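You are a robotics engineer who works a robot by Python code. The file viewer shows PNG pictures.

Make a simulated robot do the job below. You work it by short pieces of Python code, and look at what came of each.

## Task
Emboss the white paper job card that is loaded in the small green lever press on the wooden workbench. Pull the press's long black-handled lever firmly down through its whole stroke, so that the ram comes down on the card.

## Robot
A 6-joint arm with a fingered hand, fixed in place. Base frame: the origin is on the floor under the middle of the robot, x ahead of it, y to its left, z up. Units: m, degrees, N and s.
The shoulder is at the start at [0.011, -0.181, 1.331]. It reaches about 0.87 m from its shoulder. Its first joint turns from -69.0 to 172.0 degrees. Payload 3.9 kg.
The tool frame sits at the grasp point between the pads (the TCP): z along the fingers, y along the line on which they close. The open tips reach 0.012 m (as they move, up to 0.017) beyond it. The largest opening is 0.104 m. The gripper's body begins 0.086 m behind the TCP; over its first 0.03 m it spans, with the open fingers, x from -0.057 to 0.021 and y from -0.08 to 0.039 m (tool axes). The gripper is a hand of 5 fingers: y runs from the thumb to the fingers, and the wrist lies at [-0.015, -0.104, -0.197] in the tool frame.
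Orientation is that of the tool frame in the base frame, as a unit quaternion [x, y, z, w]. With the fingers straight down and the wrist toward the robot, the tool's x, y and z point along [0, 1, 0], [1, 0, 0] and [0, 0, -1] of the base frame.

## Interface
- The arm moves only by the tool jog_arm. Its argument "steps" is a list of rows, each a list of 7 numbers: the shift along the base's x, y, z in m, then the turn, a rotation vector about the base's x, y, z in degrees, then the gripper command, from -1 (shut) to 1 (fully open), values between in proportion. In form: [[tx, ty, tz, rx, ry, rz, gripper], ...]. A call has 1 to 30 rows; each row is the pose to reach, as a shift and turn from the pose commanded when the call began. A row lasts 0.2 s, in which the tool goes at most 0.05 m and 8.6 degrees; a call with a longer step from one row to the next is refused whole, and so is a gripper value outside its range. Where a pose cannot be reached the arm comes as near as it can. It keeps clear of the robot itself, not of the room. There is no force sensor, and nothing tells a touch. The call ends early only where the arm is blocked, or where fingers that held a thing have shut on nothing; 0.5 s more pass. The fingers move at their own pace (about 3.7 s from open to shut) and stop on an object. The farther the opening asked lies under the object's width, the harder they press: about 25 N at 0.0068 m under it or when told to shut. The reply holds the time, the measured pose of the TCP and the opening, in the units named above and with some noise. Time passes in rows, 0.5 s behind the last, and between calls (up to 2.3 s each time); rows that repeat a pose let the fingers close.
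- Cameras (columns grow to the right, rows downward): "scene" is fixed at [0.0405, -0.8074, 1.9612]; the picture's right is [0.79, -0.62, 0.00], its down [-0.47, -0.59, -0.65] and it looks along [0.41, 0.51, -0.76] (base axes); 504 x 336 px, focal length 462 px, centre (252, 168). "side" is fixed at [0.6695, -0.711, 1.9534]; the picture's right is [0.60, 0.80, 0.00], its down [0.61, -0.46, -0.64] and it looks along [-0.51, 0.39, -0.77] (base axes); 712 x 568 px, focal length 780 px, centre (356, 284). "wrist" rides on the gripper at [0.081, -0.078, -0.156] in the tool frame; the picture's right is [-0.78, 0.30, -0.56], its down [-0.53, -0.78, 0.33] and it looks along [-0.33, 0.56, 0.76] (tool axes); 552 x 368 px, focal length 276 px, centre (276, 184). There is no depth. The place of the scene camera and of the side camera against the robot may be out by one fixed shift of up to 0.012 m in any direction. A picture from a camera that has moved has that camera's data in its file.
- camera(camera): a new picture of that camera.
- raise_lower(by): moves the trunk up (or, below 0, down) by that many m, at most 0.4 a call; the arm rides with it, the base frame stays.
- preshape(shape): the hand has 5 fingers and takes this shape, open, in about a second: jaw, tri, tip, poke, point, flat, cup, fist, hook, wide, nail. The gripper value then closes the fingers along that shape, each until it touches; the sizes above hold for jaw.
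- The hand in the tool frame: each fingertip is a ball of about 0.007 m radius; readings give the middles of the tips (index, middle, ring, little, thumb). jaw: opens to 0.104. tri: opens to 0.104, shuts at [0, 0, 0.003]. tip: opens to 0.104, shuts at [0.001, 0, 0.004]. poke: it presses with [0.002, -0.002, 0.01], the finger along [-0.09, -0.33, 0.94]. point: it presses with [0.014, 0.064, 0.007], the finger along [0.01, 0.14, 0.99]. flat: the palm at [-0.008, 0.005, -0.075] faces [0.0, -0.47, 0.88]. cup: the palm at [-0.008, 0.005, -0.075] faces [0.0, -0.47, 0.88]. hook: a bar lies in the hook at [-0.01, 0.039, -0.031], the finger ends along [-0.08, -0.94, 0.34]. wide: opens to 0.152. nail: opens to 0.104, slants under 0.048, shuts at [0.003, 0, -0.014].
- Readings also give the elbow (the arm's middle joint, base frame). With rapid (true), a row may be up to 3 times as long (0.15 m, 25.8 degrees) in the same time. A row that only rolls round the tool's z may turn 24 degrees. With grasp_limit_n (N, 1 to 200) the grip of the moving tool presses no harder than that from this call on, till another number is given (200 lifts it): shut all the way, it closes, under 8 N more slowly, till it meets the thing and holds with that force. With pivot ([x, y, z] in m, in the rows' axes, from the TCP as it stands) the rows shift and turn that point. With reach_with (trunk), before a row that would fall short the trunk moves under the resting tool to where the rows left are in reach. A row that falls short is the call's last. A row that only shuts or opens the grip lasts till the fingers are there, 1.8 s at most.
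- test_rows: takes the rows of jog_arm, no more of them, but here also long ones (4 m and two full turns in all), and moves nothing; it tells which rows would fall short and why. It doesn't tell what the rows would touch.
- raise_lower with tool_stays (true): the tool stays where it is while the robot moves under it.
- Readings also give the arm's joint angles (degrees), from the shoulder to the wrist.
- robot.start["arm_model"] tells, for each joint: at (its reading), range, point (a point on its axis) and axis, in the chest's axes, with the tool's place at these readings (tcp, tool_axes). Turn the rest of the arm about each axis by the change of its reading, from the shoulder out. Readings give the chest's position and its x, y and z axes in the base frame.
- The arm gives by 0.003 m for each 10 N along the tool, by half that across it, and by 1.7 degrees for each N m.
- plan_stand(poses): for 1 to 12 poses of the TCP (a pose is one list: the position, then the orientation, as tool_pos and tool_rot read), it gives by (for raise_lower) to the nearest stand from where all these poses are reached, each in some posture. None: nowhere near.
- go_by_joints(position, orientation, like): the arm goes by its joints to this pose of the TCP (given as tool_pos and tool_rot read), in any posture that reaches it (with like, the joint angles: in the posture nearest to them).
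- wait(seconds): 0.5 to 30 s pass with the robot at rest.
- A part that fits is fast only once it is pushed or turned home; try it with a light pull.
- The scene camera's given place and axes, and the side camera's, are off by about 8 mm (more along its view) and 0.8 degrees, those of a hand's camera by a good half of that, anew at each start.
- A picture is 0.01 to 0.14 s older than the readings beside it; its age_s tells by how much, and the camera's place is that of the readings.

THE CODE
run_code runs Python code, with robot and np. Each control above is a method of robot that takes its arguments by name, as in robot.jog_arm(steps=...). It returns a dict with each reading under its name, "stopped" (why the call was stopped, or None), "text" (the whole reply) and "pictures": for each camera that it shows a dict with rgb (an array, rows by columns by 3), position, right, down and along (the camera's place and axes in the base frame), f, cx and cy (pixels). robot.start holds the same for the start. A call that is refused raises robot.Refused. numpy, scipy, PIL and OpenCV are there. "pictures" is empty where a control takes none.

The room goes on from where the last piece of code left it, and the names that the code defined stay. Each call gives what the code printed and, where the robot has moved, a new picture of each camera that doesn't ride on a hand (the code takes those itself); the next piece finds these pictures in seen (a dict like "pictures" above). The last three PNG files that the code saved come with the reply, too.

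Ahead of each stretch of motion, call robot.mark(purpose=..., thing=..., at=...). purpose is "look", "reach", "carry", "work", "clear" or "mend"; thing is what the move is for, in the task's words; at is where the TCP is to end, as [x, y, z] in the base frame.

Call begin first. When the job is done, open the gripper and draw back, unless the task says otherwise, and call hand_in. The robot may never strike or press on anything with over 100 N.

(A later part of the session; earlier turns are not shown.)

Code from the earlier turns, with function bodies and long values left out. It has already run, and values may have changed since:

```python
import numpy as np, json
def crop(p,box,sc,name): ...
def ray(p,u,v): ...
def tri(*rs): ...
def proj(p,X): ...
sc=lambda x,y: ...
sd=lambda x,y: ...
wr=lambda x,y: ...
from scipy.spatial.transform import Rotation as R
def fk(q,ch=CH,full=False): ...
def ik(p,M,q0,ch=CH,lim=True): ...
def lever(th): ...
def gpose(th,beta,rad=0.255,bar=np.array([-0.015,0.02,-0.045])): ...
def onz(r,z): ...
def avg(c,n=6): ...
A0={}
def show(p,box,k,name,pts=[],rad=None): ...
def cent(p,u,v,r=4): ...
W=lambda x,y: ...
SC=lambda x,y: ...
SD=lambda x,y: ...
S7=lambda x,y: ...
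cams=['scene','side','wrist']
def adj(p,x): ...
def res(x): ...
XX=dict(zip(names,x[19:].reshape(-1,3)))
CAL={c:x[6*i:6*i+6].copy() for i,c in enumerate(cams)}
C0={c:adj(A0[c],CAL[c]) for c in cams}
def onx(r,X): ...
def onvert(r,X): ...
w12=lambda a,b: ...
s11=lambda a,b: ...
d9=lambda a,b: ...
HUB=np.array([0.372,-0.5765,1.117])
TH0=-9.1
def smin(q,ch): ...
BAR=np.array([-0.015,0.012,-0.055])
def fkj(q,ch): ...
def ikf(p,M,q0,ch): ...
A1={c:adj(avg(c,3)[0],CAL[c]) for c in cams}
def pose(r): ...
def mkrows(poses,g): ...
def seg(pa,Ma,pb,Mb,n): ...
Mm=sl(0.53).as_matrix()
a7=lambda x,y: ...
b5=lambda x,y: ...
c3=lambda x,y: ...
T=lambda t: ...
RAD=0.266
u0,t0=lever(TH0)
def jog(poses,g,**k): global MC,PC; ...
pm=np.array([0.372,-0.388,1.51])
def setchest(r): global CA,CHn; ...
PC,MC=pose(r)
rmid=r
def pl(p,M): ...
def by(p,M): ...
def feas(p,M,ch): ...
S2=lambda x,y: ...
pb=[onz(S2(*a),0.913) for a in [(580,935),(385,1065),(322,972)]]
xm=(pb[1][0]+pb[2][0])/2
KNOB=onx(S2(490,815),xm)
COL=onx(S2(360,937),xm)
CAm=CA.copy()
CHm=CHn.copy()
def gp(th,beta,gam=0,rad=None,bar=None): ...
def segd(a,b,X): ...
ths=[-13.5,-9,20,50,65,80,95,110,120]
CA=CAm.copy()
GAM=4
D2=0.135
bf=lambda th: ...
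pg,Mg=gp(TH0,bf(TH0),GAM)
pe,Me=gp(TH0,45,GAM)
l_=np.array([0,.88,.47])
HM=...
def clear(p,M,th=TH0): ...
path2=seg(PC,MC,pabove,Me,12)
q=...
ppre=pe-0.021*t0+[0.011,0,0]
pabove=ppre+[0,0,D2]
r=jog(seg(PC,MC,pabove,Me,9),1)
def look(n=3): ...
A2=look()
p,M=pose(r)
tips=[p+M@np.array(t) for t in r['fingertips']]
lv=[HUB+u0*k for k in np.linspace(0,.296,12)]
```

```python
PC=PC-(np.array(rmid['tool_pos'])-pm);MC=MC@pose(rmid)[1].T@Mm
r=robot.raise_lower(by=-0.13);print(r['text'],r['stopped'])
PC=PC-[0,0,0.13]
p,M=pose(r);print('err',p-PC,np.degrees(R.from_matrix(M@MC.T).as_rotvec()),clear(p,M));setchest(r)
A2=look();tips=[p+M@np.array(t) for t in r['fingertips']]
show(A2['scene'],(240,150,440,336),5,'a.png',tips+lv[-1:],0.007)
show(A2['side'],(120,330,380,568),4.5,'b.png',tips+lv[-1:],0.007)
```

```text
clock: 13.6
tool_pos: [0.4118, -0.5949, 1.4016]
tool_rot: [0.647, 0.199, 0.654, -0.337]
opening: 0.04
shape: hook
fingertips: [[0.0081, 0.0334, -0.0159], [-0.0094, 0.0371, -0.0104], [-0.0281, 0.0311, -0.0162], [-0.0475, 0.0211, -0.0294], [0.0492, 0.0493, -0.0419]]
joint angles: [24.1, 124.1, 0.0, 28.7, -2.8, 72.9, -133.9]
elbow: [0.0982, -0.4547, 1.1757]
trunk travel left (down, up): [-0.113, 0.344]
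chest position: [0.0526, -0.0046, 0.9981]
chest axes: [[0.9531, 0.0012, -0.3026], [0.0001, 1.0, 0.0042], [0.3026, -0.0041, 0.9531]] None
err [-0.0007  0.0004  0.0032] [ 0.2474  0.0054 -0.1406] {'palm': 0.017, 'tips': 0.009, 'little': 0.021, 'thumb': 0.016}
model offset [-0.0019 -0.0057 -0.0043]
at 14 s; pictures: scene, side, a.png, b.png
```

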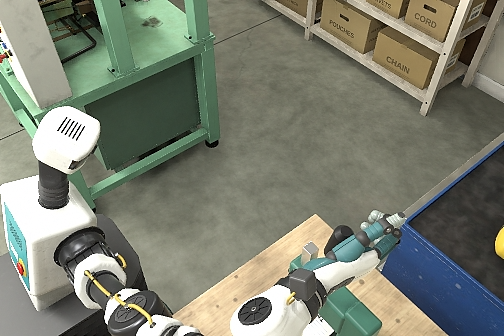

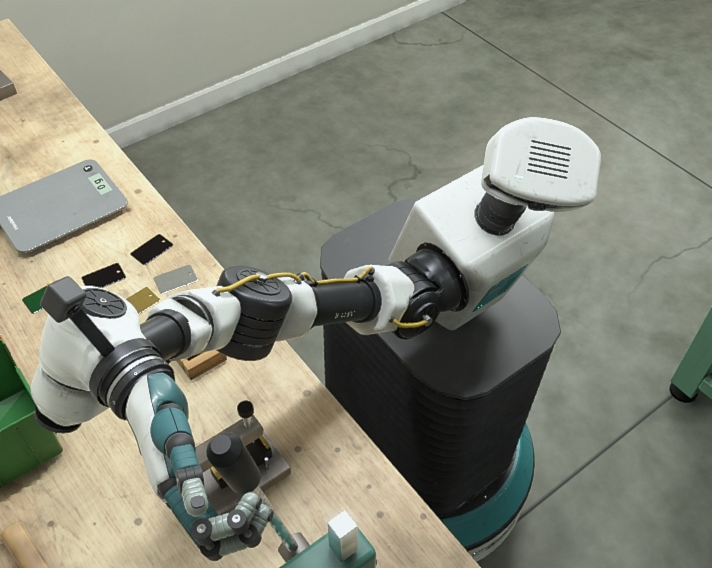

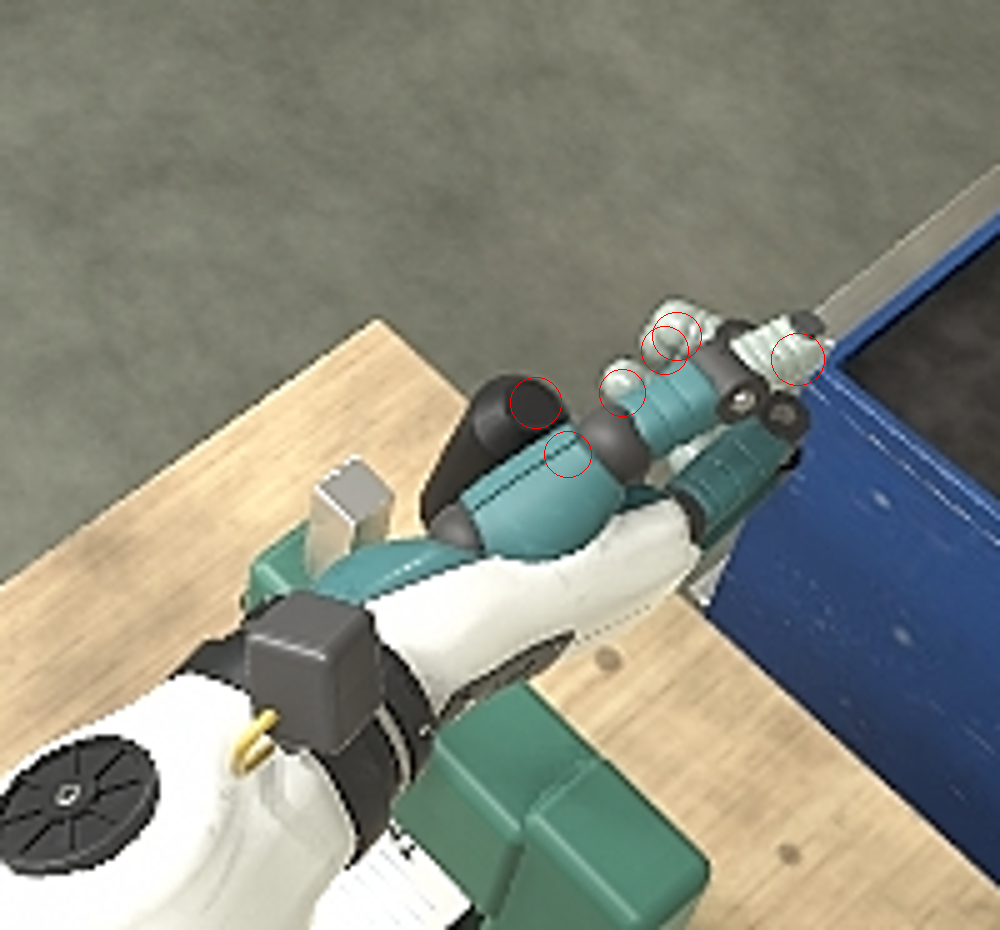

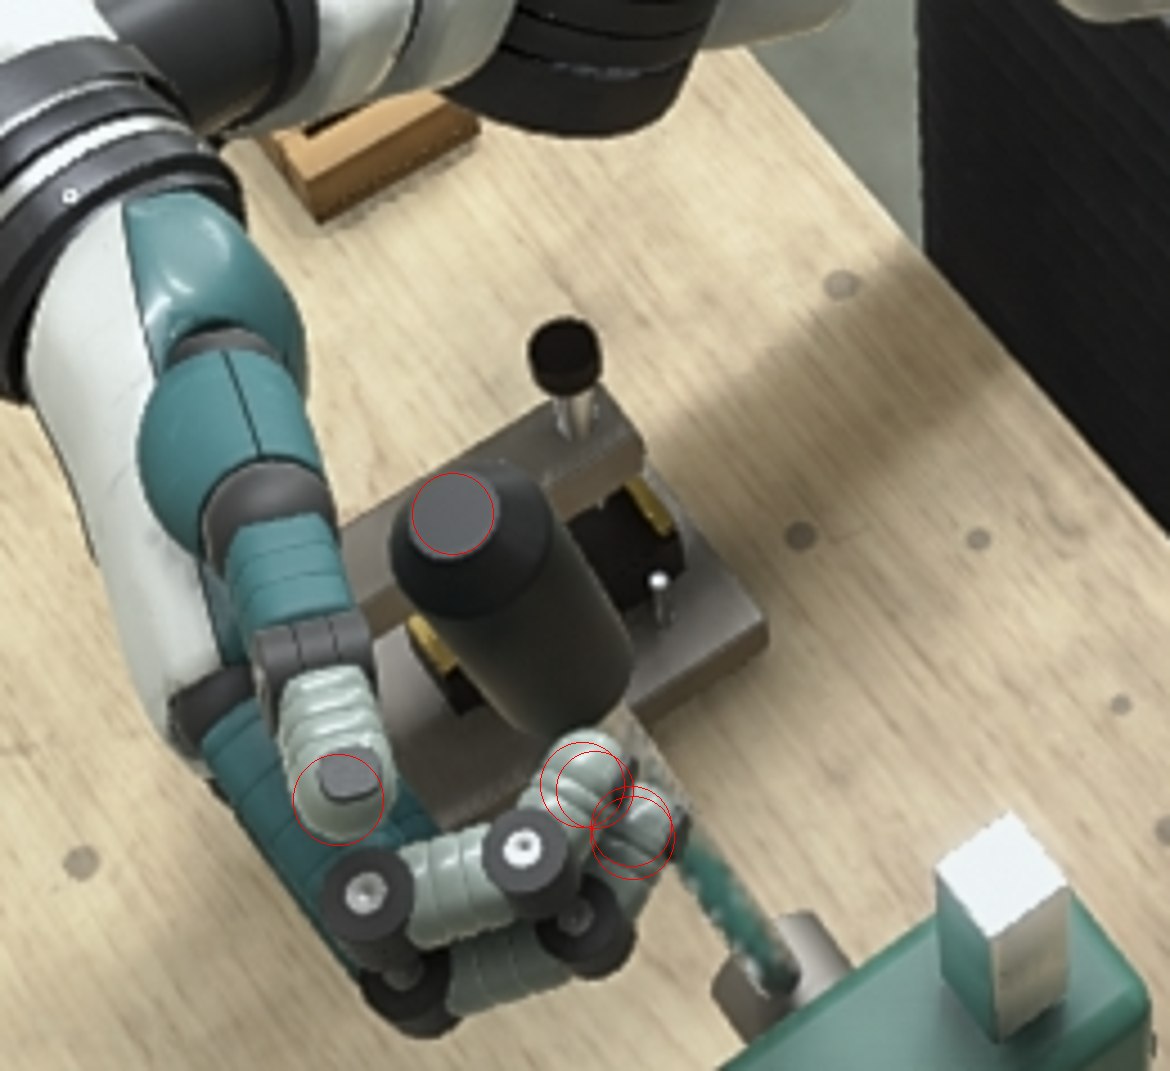

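```python
rpre=r
ths=[-9,10,30,50,65,80,90,100,110,120]
for gam in [0,4,8]:
   for b0,b1 in [(50,80),(50,87),(55,92),(55,98)]:
    bf_=lambda th:b0+(b1-b0)*max(0,th+9)/119
    qq=np.array(r['joint angles']);o=[]
    for th in ths:
        q,e,s_,m_=ikf(*gp(th,bf_(th),gam),qq,CHn)
        if e<.5: qq=q
        _,_,J,ps=fkj(q,CHn);o.append((s_ if e<.5 else -1,m_,np.linalg.norm(ps[2]-KNOB),segd(ps[3],ps[3]+.22*J[3:,3],KNOB)))
    o=np.array(o);print(gam,b0,b1,'smin',o[:,0].round(2),'margin',o[:,1].min().round(0),'\n     elb',o[:,2].round(2),'fore',o[:,3].round(2))
```

```text
0 50 80 smin [ 0.15  0.22  0.26  0.27  0.25  0.2   0.14  0.06 -1.   -1.  ] margin 3.0 
     elb [0.13 0.15 0.17 0.17 0.17 0.15 0.14 0.09 0.08 0.09] fore [0.17 0.18 0.18 0.17 0.16 0.14 0.12 0.08 0.06 0.08]
0 50 87 smin [ 0.15  0.22  0.26  0.28  0.27  0.24  0.2   0.15  0.09 -1.  ] margin 6.0 
     elb [0.13 0.15 0.17 0.17 0.18 0.17 0.16 0.15 0.12 0.06] fore [0.17 0.18 0.18 0.18 0.17 0.16 0.15 0.13 0.11 0.06]
0 55 92 smin [0.12 0.21 0.27 0.3  0.3  0.27 0.24 0.2  0.15 0.09] margin 8.0 
     elb [0.13 0.15 0.17 0.18 0.18 0.18 0.18 0.17 0.16 0.14] fore [0.17 0.18 0.18 0.18 0.18 0.18 0.17 0.16 0.15 0.13]
0 55 98 smin [0.12 0.21 0.27 0.3  0.31 0.3  0.28 0.24 0.2  0.16] margin 11.0 
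     elb [0.13 0.15 0.17 0.18 0.19 0.19 0.19 0.19 0.19 0.18] fore [0.17 0.18 0.19 0.19 0.19 0.19 0.19 0.18 0.18 0.17]
4 50 80 smin [ 0.13  0.22  0.27  0.29  0.27  0.22  0.17  0.11 -1.   -1.  ] margin 1.0 
     elb [0.14 0.16 0.18 0.19 0.18 0.18 0.16 0.14 0.07 0.06] fore [0.18 0.19 0.19 0.19 0.18 0.17 0.15 0.12 0.06 0.06]
4 50 87 smin [0.13 0.22 0.27 0.3  0.29 0.26 0.22 0.17 0.12 0.06] margin 4.0 
     elb [0.14 0.16 0.18 0.19 0.19 0.19 0.18 0.18 0.16 0.12] fore [0.18 0.19 0.19 0.19 0.19 0.18 0.17 0.16 0.15 0.11]
4 55 92 smin [0.08 0.2  0.27 0.31 0.32 0.29 0.26 0.22 0.17 0.12] margin 7.0 
     elb [0.13 0.16 0.18 0.19 0.2  0.2  0.2  0.2  0.19 0.17] fore [0.18 0.19 0.2  0.2  0.2  0.19 0.19 0.18 0.18 0.16]
4 55 98 smin [0.08 0.2  0.27 0.32 0.33 0.32 0.29 0.26 0.22 0.18] margin 11.0 
     elb [0.13 0.16 0.18 0.19 0.2  0.21 0.21 0.21 0.21 0.21] fore [0.18 0.19 0.2  0.2  0.2  0.2  0.2  0.2  0.2  0.2 ]
8 50 80 smin [ 0.08  0.22  0.28  0.31  0.3   0.25  0.2   0.14  0.07 -1.  ] margin -1.0 
     elb [0.14 0.17 0.19 0.2  0.2  0.2  0.19 0.17 0.14 0.08] fore [0.19 0.2  0.2  0.2  0.2  0.19 0.18 0.16 0.12 0.08]
8 50 87 smin [0.08 0.22 0.28 0.32 0.31 0.28 0.24 0.19 0.14 0.09] margin 3.0 
     elb [0.14 0.17 0.19 0.2  0.21 0.21 0.21 0.2  0.19 0.18] fore [0.19 0.2  0.2  0.21 0.2  0.2  0.19 0.19 0.18 0.17]
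8 55 92 smin [-1.    0.2   0.28  0.33  0.33  0.31  0.28  0.23  0.19  0.14] margin 6.0 
     elb [0.13 0.16 0.19 0.2  0.21 0.22 0.22 0.22 0.22 0.21] fore [0.18 0.2  0.21 0.21 0.21 0.21 0.21 0.21 0.2  0.2 ]
8 55 98 smin [-1.    0.19  0.28  0.33  0.35  0.34  0.31  0.27  0.23  0.19] margin 5.0 
     elb [0.13 0.16 0.19 0.2  0.22 0.22 0.23 0.23 0.24 0.24] fore [0.18 0.2  0.21 0.22 0.22 0.22 0.22 0.22 0.22 0.23]
at 14 s; pictures: none, as the robot has not moved
```

```python
from scipy.interpolate import PchipInterpolator
_b=PchipInterpolator([-20,TH0,30,65,80,100,110,130],[48,50,59,71,77,86,91,101]);bf=lambda th:float(_b(th))
arc=lambda th:gp(th,bf(th),GAM)
pg,Mg=arc(TH0)
print(robot.test_rows(steps=mkrows([arc(t) for t in np.linspace(TH0,120,27)],1))['text'])
robot.mark(purpose='reach',thing="the press's black-handled lever",at=[float(v) for v in pg])
r=jog(seg(PC,MC,pg,Mg,4)+[(pg,Mg)],[1,1,1,1,-1],grasp_limit_n=12)
A2=look();p,M=pose(r);tips=[p+M@np.array(t) for t in r['fingertips']]
show(A2['scene'],(240,150,440,336),5,'a.png',lv[-1:],0.007)
show(A2['side'],(120,330,380,568),4.5,'b.png',lv[-1:],0.007)
```

```text
every row is in reach
fingertips at the last pose, as now bent (base frame): [[0.391, -0.35, 0.939], [0.393, -0.369, 0.944], [0.386, -0.38, 0.959], [0.377, -0.388, 0.981], [0.412, -0.304, 0.938]]
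clock: 16.8
tool_pos: [0.4014, -0.5693, 1.4038]
tool_rot: [0.635, 0.24, 0.638, -0.365]
opening: 0.0142
shape: hook
fingertips: [[0.0071, 0.0029, -0.0466], [-0.01, 0.0049, -0.041], [-0.0271, 0.0034, -0.0408], [-0.0464, 0.0109, -0.039], [0.0404, 0.052, -0.0432]]
joint angles: [27.5, 123.4, 0.0, 32.8, -1.7, 75.1, -135.1]
elbow: [0.0897, -0.457, 1.1709]
joints allow a turn about the tool's z of: [0.0, -30.0]
trunk travel left (down, up): [-0.113, 0.344]
chest position: [0.054, -0.0045, 0.9975]
chest axes: [[0.9525, 0.0013, -0.3045], [-0.0001, 1.0, 0.004], [0.3045, -0.0038, 0.9525]]
stopped None err [0.0023 0.0025 0.0026] [-0.6111  0.1168  0.5596]
at 17 s; pictures: scene, side, a.png, b.png
```

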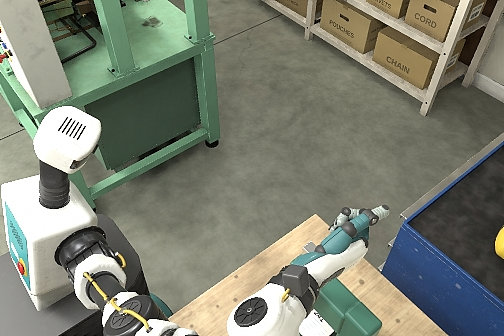

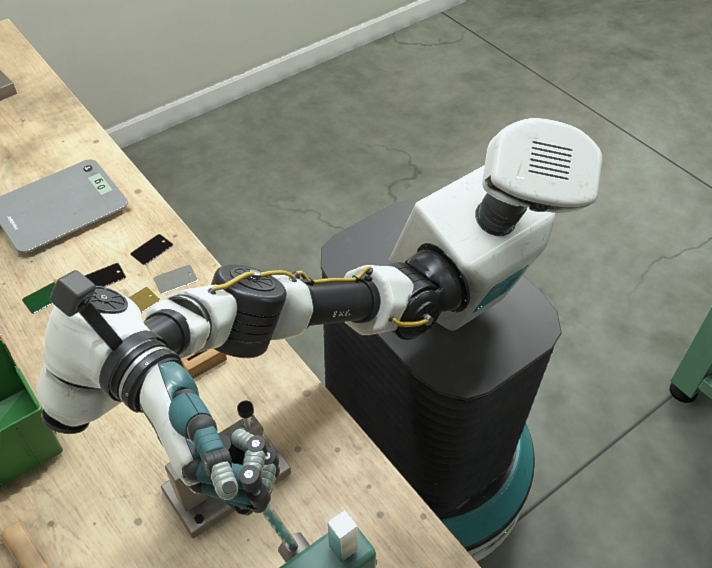

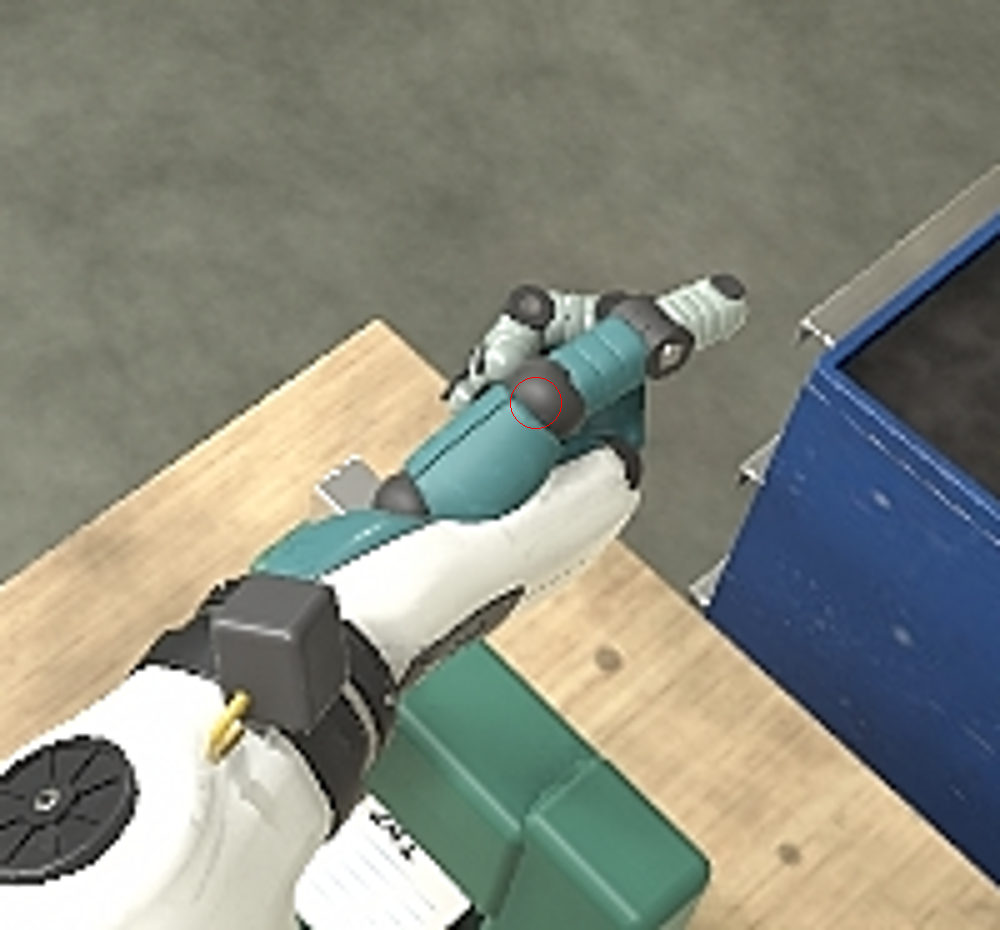

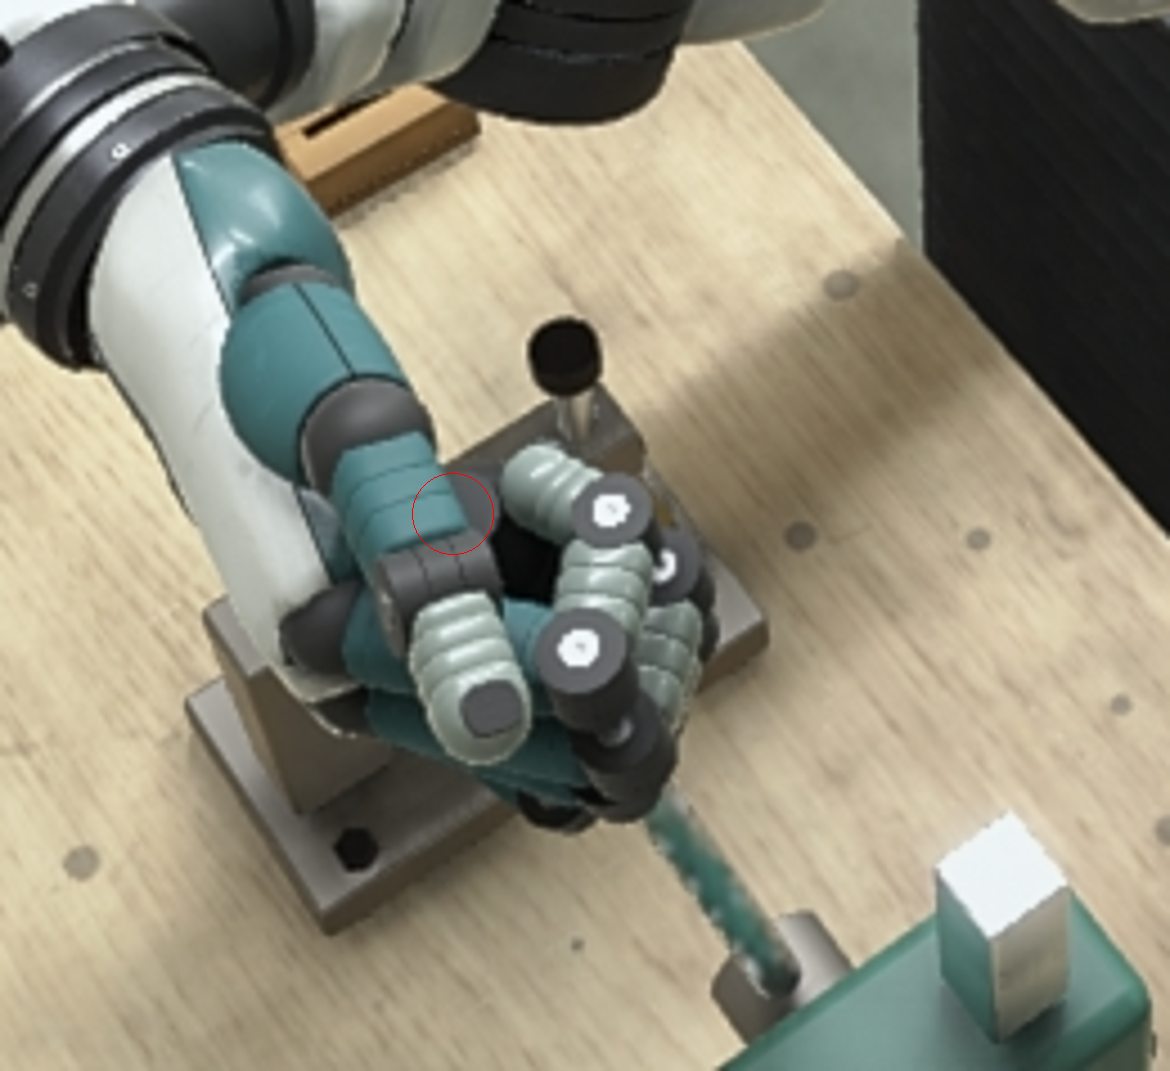

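```python
p,M=pose(r);print('handle in hand',M.T@(HUB+RAD*u0-p))
BAR=np.array([-0.015,0.012,-0.060]);PC=PC+[0,0,0.002]
def ease(a,b,n,w=.5):
    k=np.arange(1,n+1)/n;return a+(b-a)*((1-w)*k+w*(3*k**2-2*k**3))
def state(r,th):
    p,M=pose(r);c=p+M@BAR-HUB;u,t=lever(th);e=c-RAD*u
    print('hand angle',round(np.degrees(np.arctan2(c[1],c[2])),2),'lag t %.4f radial %.4f x %.4f'%(e@t,e@u,e[0]))
robot.mark(purpose='work',thing="the press's black-handled lever",at=[float(v) for v in arc(100)[0]])
r=jog([arc(t) for t in ease(TH0,38,10)],-1);state(r,38)
A3=look()
show(A3['scene'],(200,100,440,336),4.5,'a.png')
show(A3['side'],(250,490,390,568),9,'b.png',[HUB+lever(38)[0]*k for k in np.linspace(0,.296,30)])
```

```text
handle in hand [-0.018   0.0117 -0.0585]
clock: 19.4
tool_pos: [0.3907, -0.3568, 1.3023]
tool_rot: [0.717, 0.527, 0.434, -0.141]
opening: 0.0139
shape: hook
fingertips: [[0.0067, 0.0031, -0.0459], [-0.01, 0.0049, -0.041], [-0.027, 0.0023, -0.0409], [-0.0452, 0.0113, -0.0388], [0.0403, 0.0525, -0.0431]]
joint angles: [55.3, 123.7, 0.0, 83.5, -34.9, 63.4, -146.3]
elbow: [-0.0009, -0.4599, 1.1533]
joints allow a turn about the tool's z of: [80.0, -20.0]
trunk travel left (down, up): [-0.113, 0.344]
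chest position: [0.0513, -0.0014, 0.9979]
chest axes: [[0.9532, 0.0007, -0.3024], [-0.0003, 1.0, 0.0014], [0.3024, -0.0012, 0.9532]]
stopped None err [-0.0005  0.0015  0.0008] [-1.4191  0.0918  0.2717]
hand angle 38.05 lag t 0.0002 radial 0.0030 x -0.0002
at 19 s; pictures: scene, side, a.png, b.png
```

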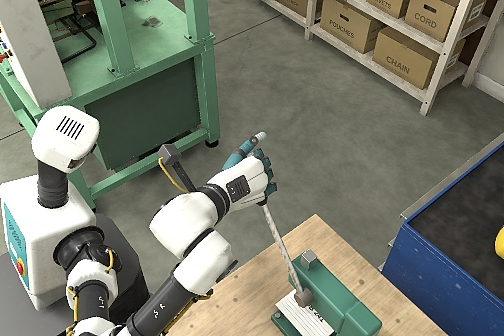

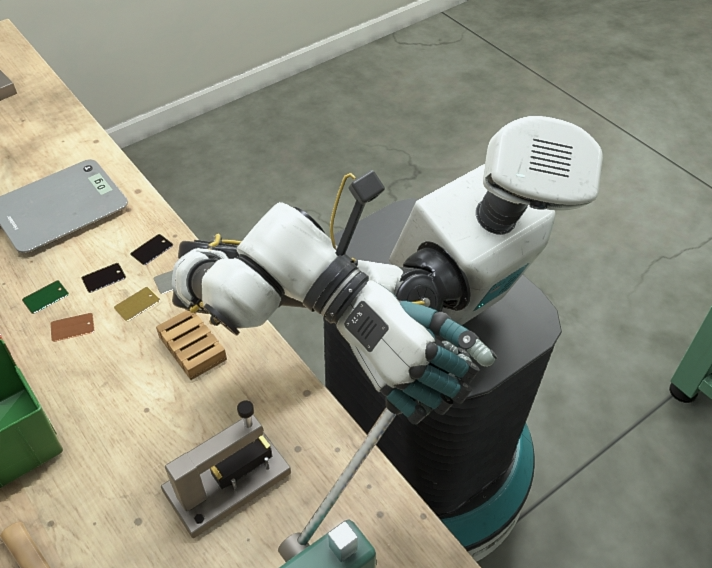

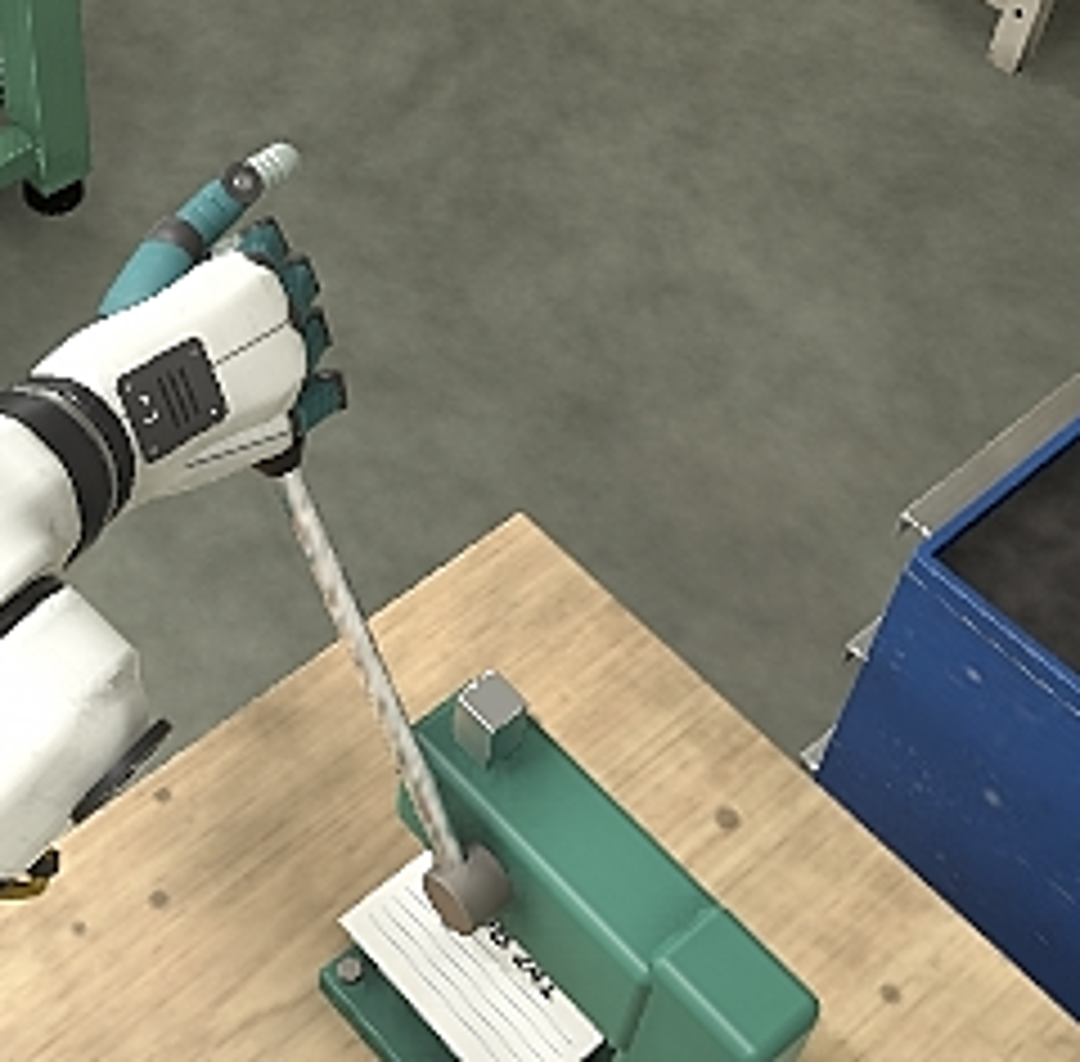

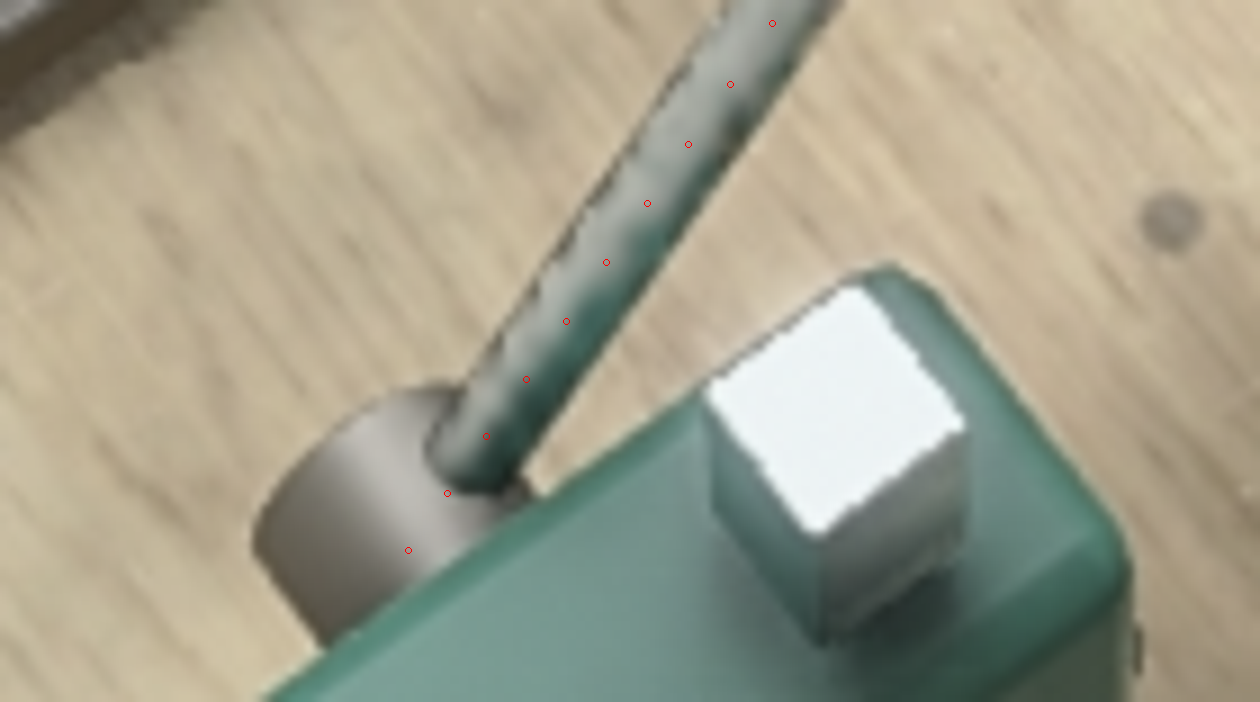

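```python
z0=np.mean([onvert(d9(*a),XX[k])[0][2] for a,k in [((966,327),'r0'),((812,437),'r1'),((699,295),'r2'),((851,180),'r3')]])
z1=np.mean([onvert(d9(*a),XX[k])[0][2] for a,k in [((966,423),'r0'),((818,536),'r1'),((704,394),'r2'),((856,282),'r3')]])
print(z0,z1,z0-z1,(z0-z1)/47.1,(z0-z1)/np.radians(47.1))
for gap in [0.055,0.06,0.065,0.07]: print(gap,TH0+gap/((z0-z1)/47.1))
show(A3['side'],(270,390,420,568),6,'b.png',[HUB+lever(38)[0]*k for k in np.linspace(0,.296,30)])
im=(A0['wrist']['rgb']*2+A1['wrist']['rgb'])/3;Wv=dict(C0['wrist']);Wv['rgb']=im
rc=np.mean([XX['r%d'%i] for i in range(4)],0)
show(Wv,(238,264,266,288),36,'c.png',[np.r_[XX[k][:2],1.031] for k in ['r0','r3','r2']]+[np.r_[rc[:2],z] for z in [1.03,1.02,1.01,0.953]])
```

```text
1.2107237218334514 1.1832317415154257 0.0274919803180258 0.0005836938496396136 0.033443194112093524
0.055 85.1274790696498
0.06 93.69361353052705
0.065 102.25974799140431
0.07 110.82588245228156
at 19 s; pictures: b.png, c.png
```

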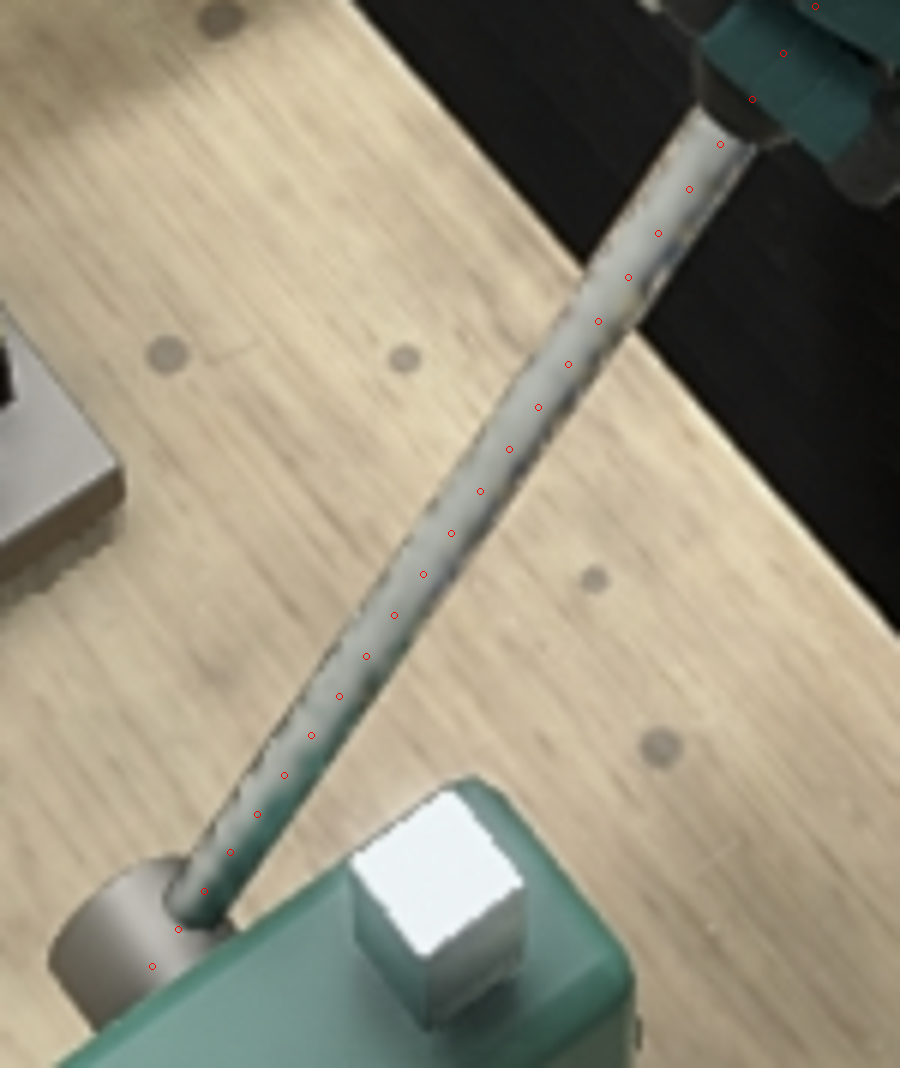

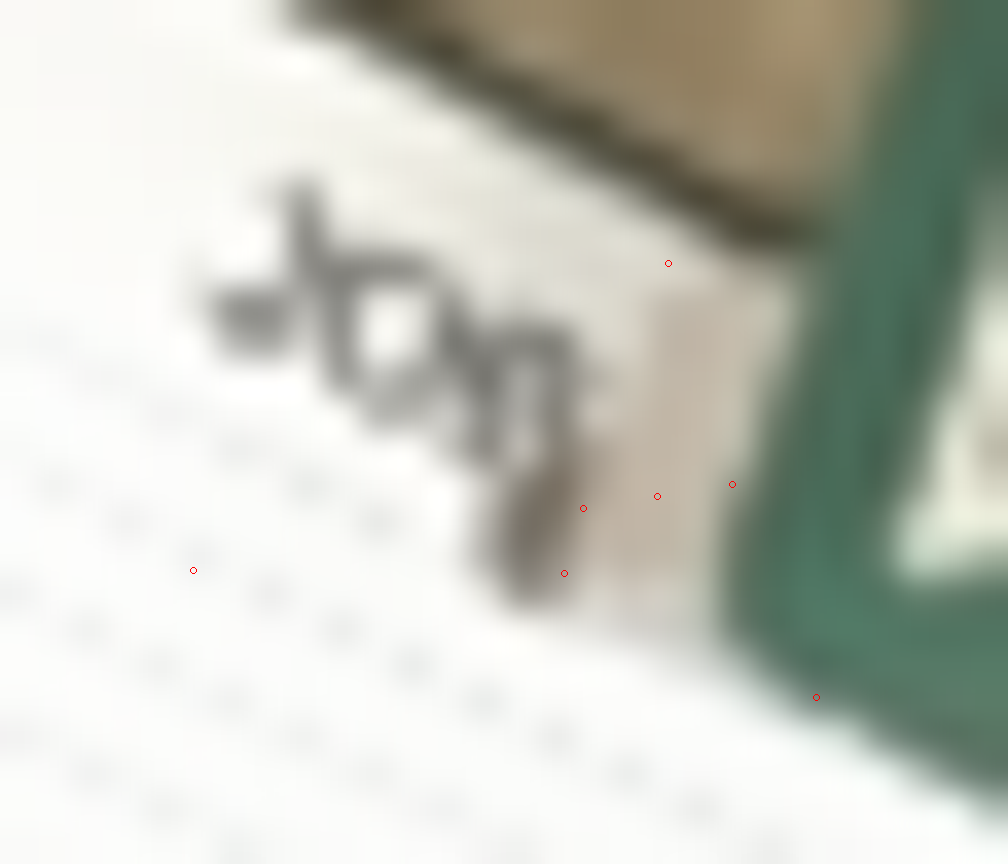

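```python
r=jog([arc(t) for t in ease(38,85,10,.7)],-1);state(r,85)
A3=look()
def levshow(th):
    L=[HUB+lever(th)[0]*k for k in np.linspace(0,.296,30)]
    show(A3['scene'],(160,150,400,336),5,'a.png',L)
    show(A3['side'],(250,490,390,568),9,'b.png',L)
    show(A3['side'],(270,330,560,568),4.5,'c.png',L)
levshow(85)
```

```text
clock: 21.6
tool_pos: [0.3762, -0.2935, 1.147]
tool_rot: [0.725, 0.666, 0.174, 0.021]
opening: 0.0145
shape: hook
fingertips: [[0.0067, 0.0031, -0.0459], [-0.0097, 0.0032, -0.0414], [-0.027, 0.0023, -0.0409], [-0.0445, 0.0111, -0.038], [0.0403, 0.0525, -0.0431]]
joint angles: [59.2, 125.2, 0.0, 109.4, -54.4, 66.0, -152.9]
elbow: [-0.0152, -0.4553, 1.1495]
joints allow a turn about the tool's z of: [40.0, -10.0]
trunk travel left (down, up): [-0.114, 0.343]
chest position: [0.0512, -0.0024, 0.9971]
chest axes: [[0.953, 0.0007, -0.3029], [0.0001, 1.0, 0.0027], [0.3029, -0.0026, 0.953]]
stopped in row 9: the arm was blocked; the commanded pose is now the measured one
stopped stopped in row 9: the arm was blocked; the commanded pose is now the measured one err [ 0.0037 -0.001   0.0669] [ 8.8353 -5.5441  0.0068]
hand angle 71.34 lag t -0.0635 radial -0.0045 x -0.0019
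at 22 s; pictures: scene, side, a.png, b.png, c.png
```

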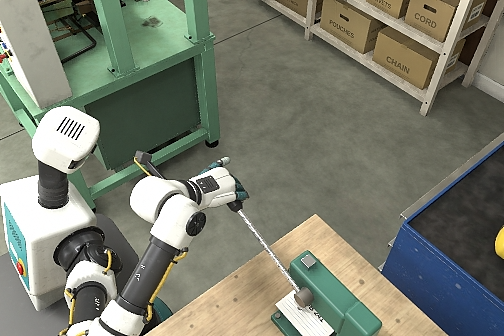

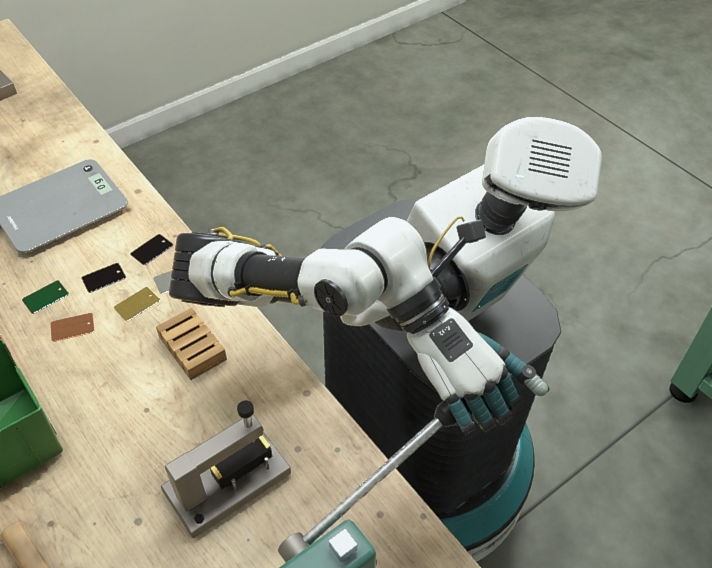

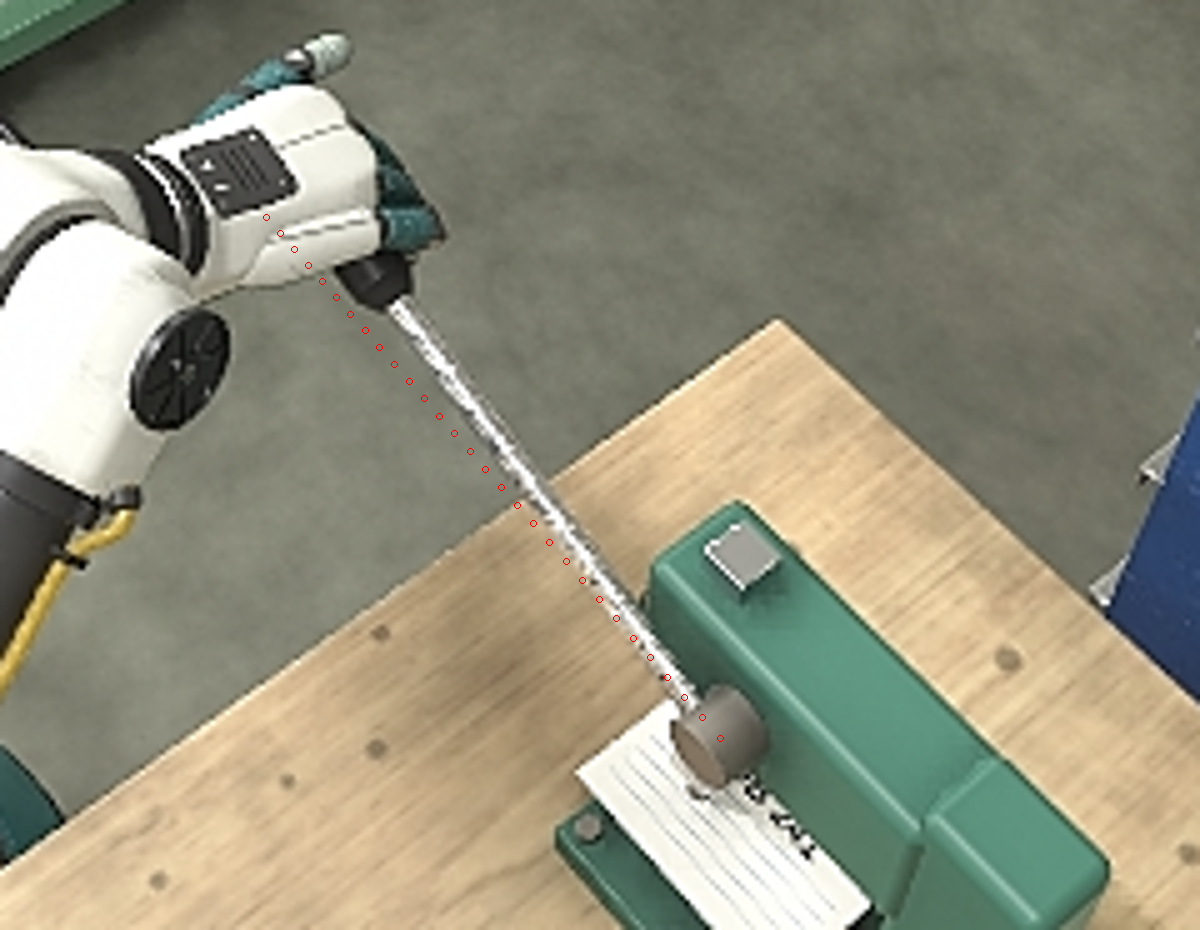

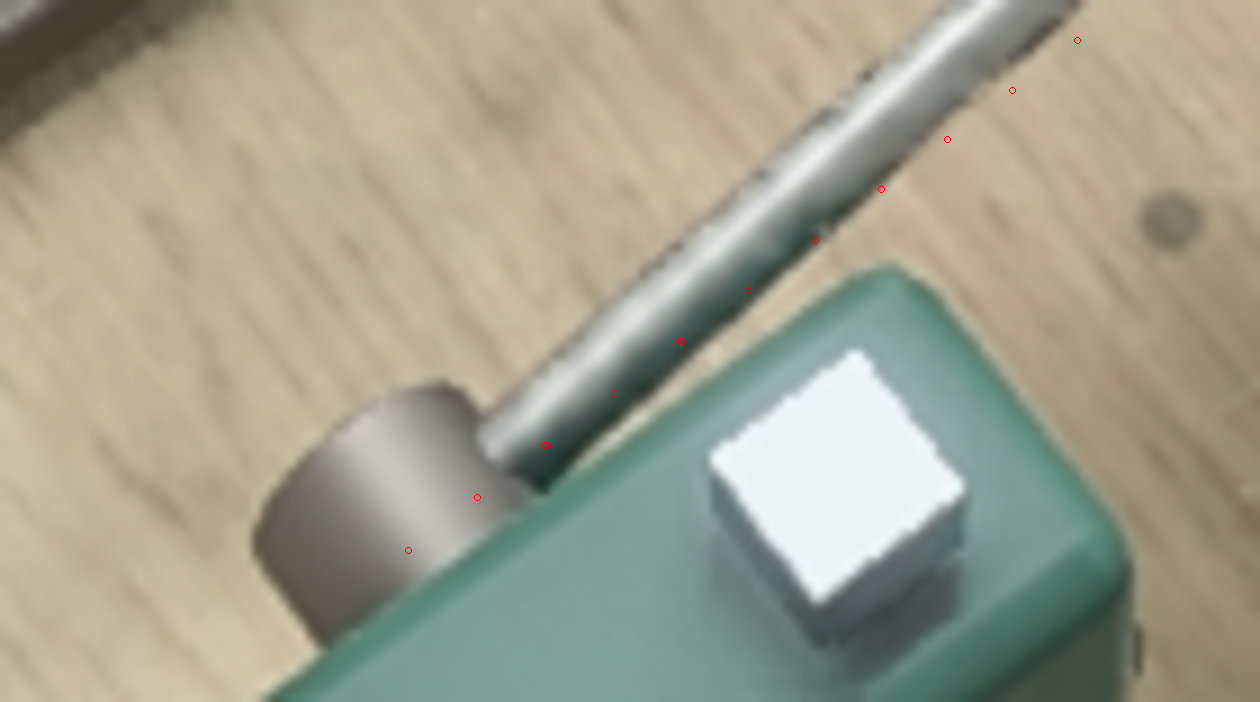

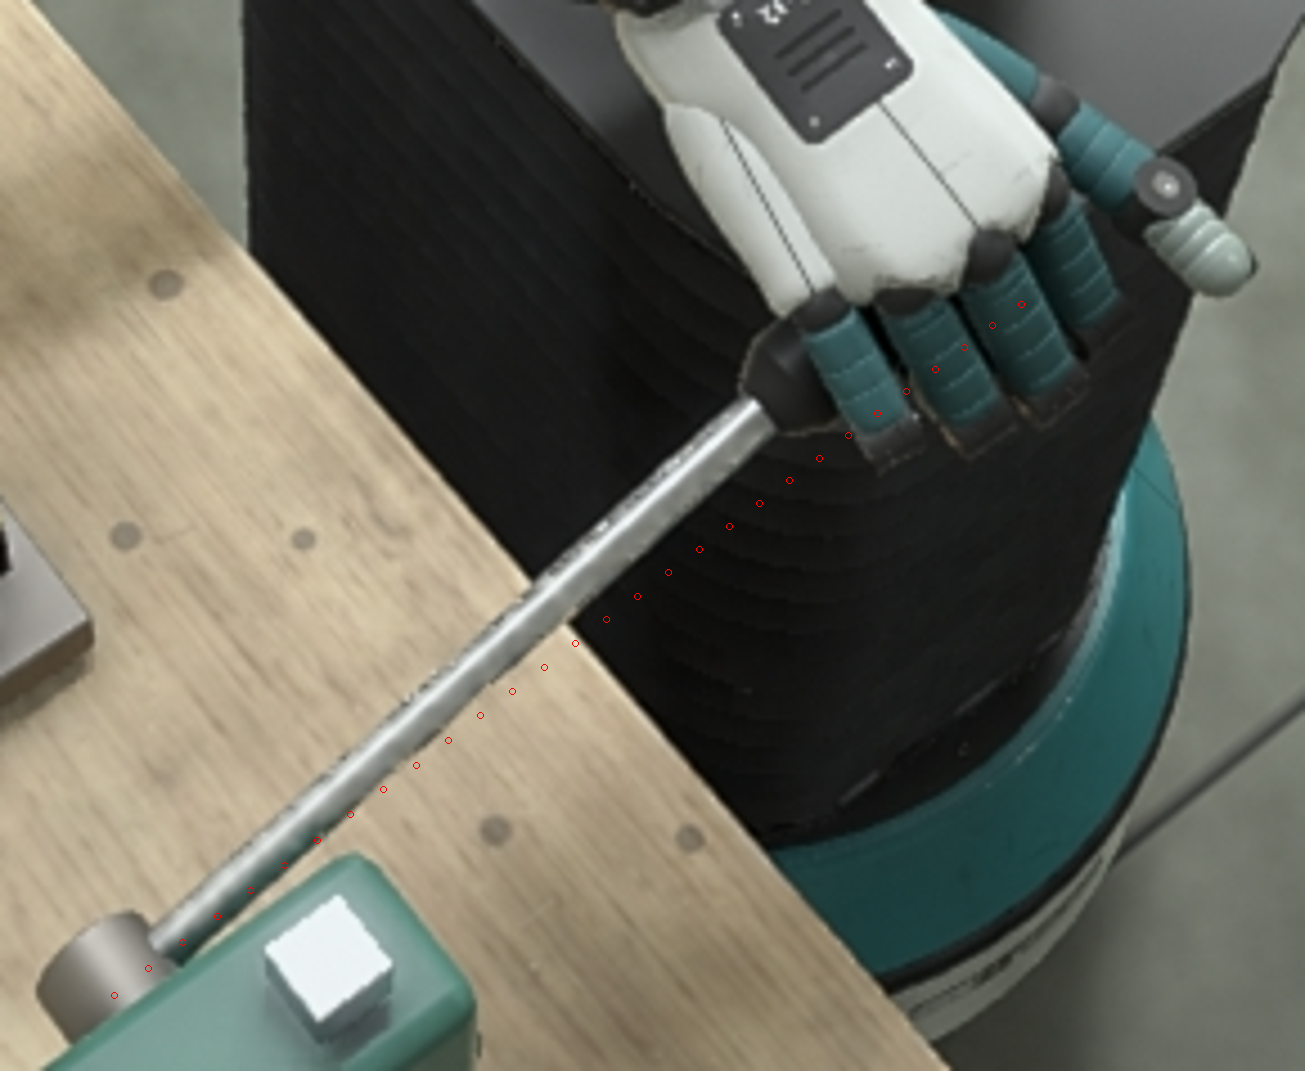

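```python
rblk=r;PC,MC=pose(r)
A3=look(8)
z2=np.mean([onvert(d9(*a),XX[k])[0][2] for a,k in [((966,488),'r0'),((820,603),'r1'),((708,461),'r2'),((856,349),'r3')]])
print('ram travel',z0-z2,TH0+(z0-z2)/((z0-z1)/47.1))
ring=lambda z,rr=.009:[np.r_[rc[0]+rr*np.cos(a),rc[1]+rr*np.sin(a),z] for a in np.linspace(0,2*np.pi,24)]
show(A3['scene'],(280,288,325,325),24,'a.png',ring(0.9527))
show(C0['scene'],(280,288,325,325),24,'b.png',ring(0.9527))
show(A3['wrist'],(0,0,552,368),2.4,'c.png',ring(0.9527))
```

```text
ram travel 0.046807214734436275 71.09137903086723
at 22 s; pictures: a.png, b.png, c.png
```

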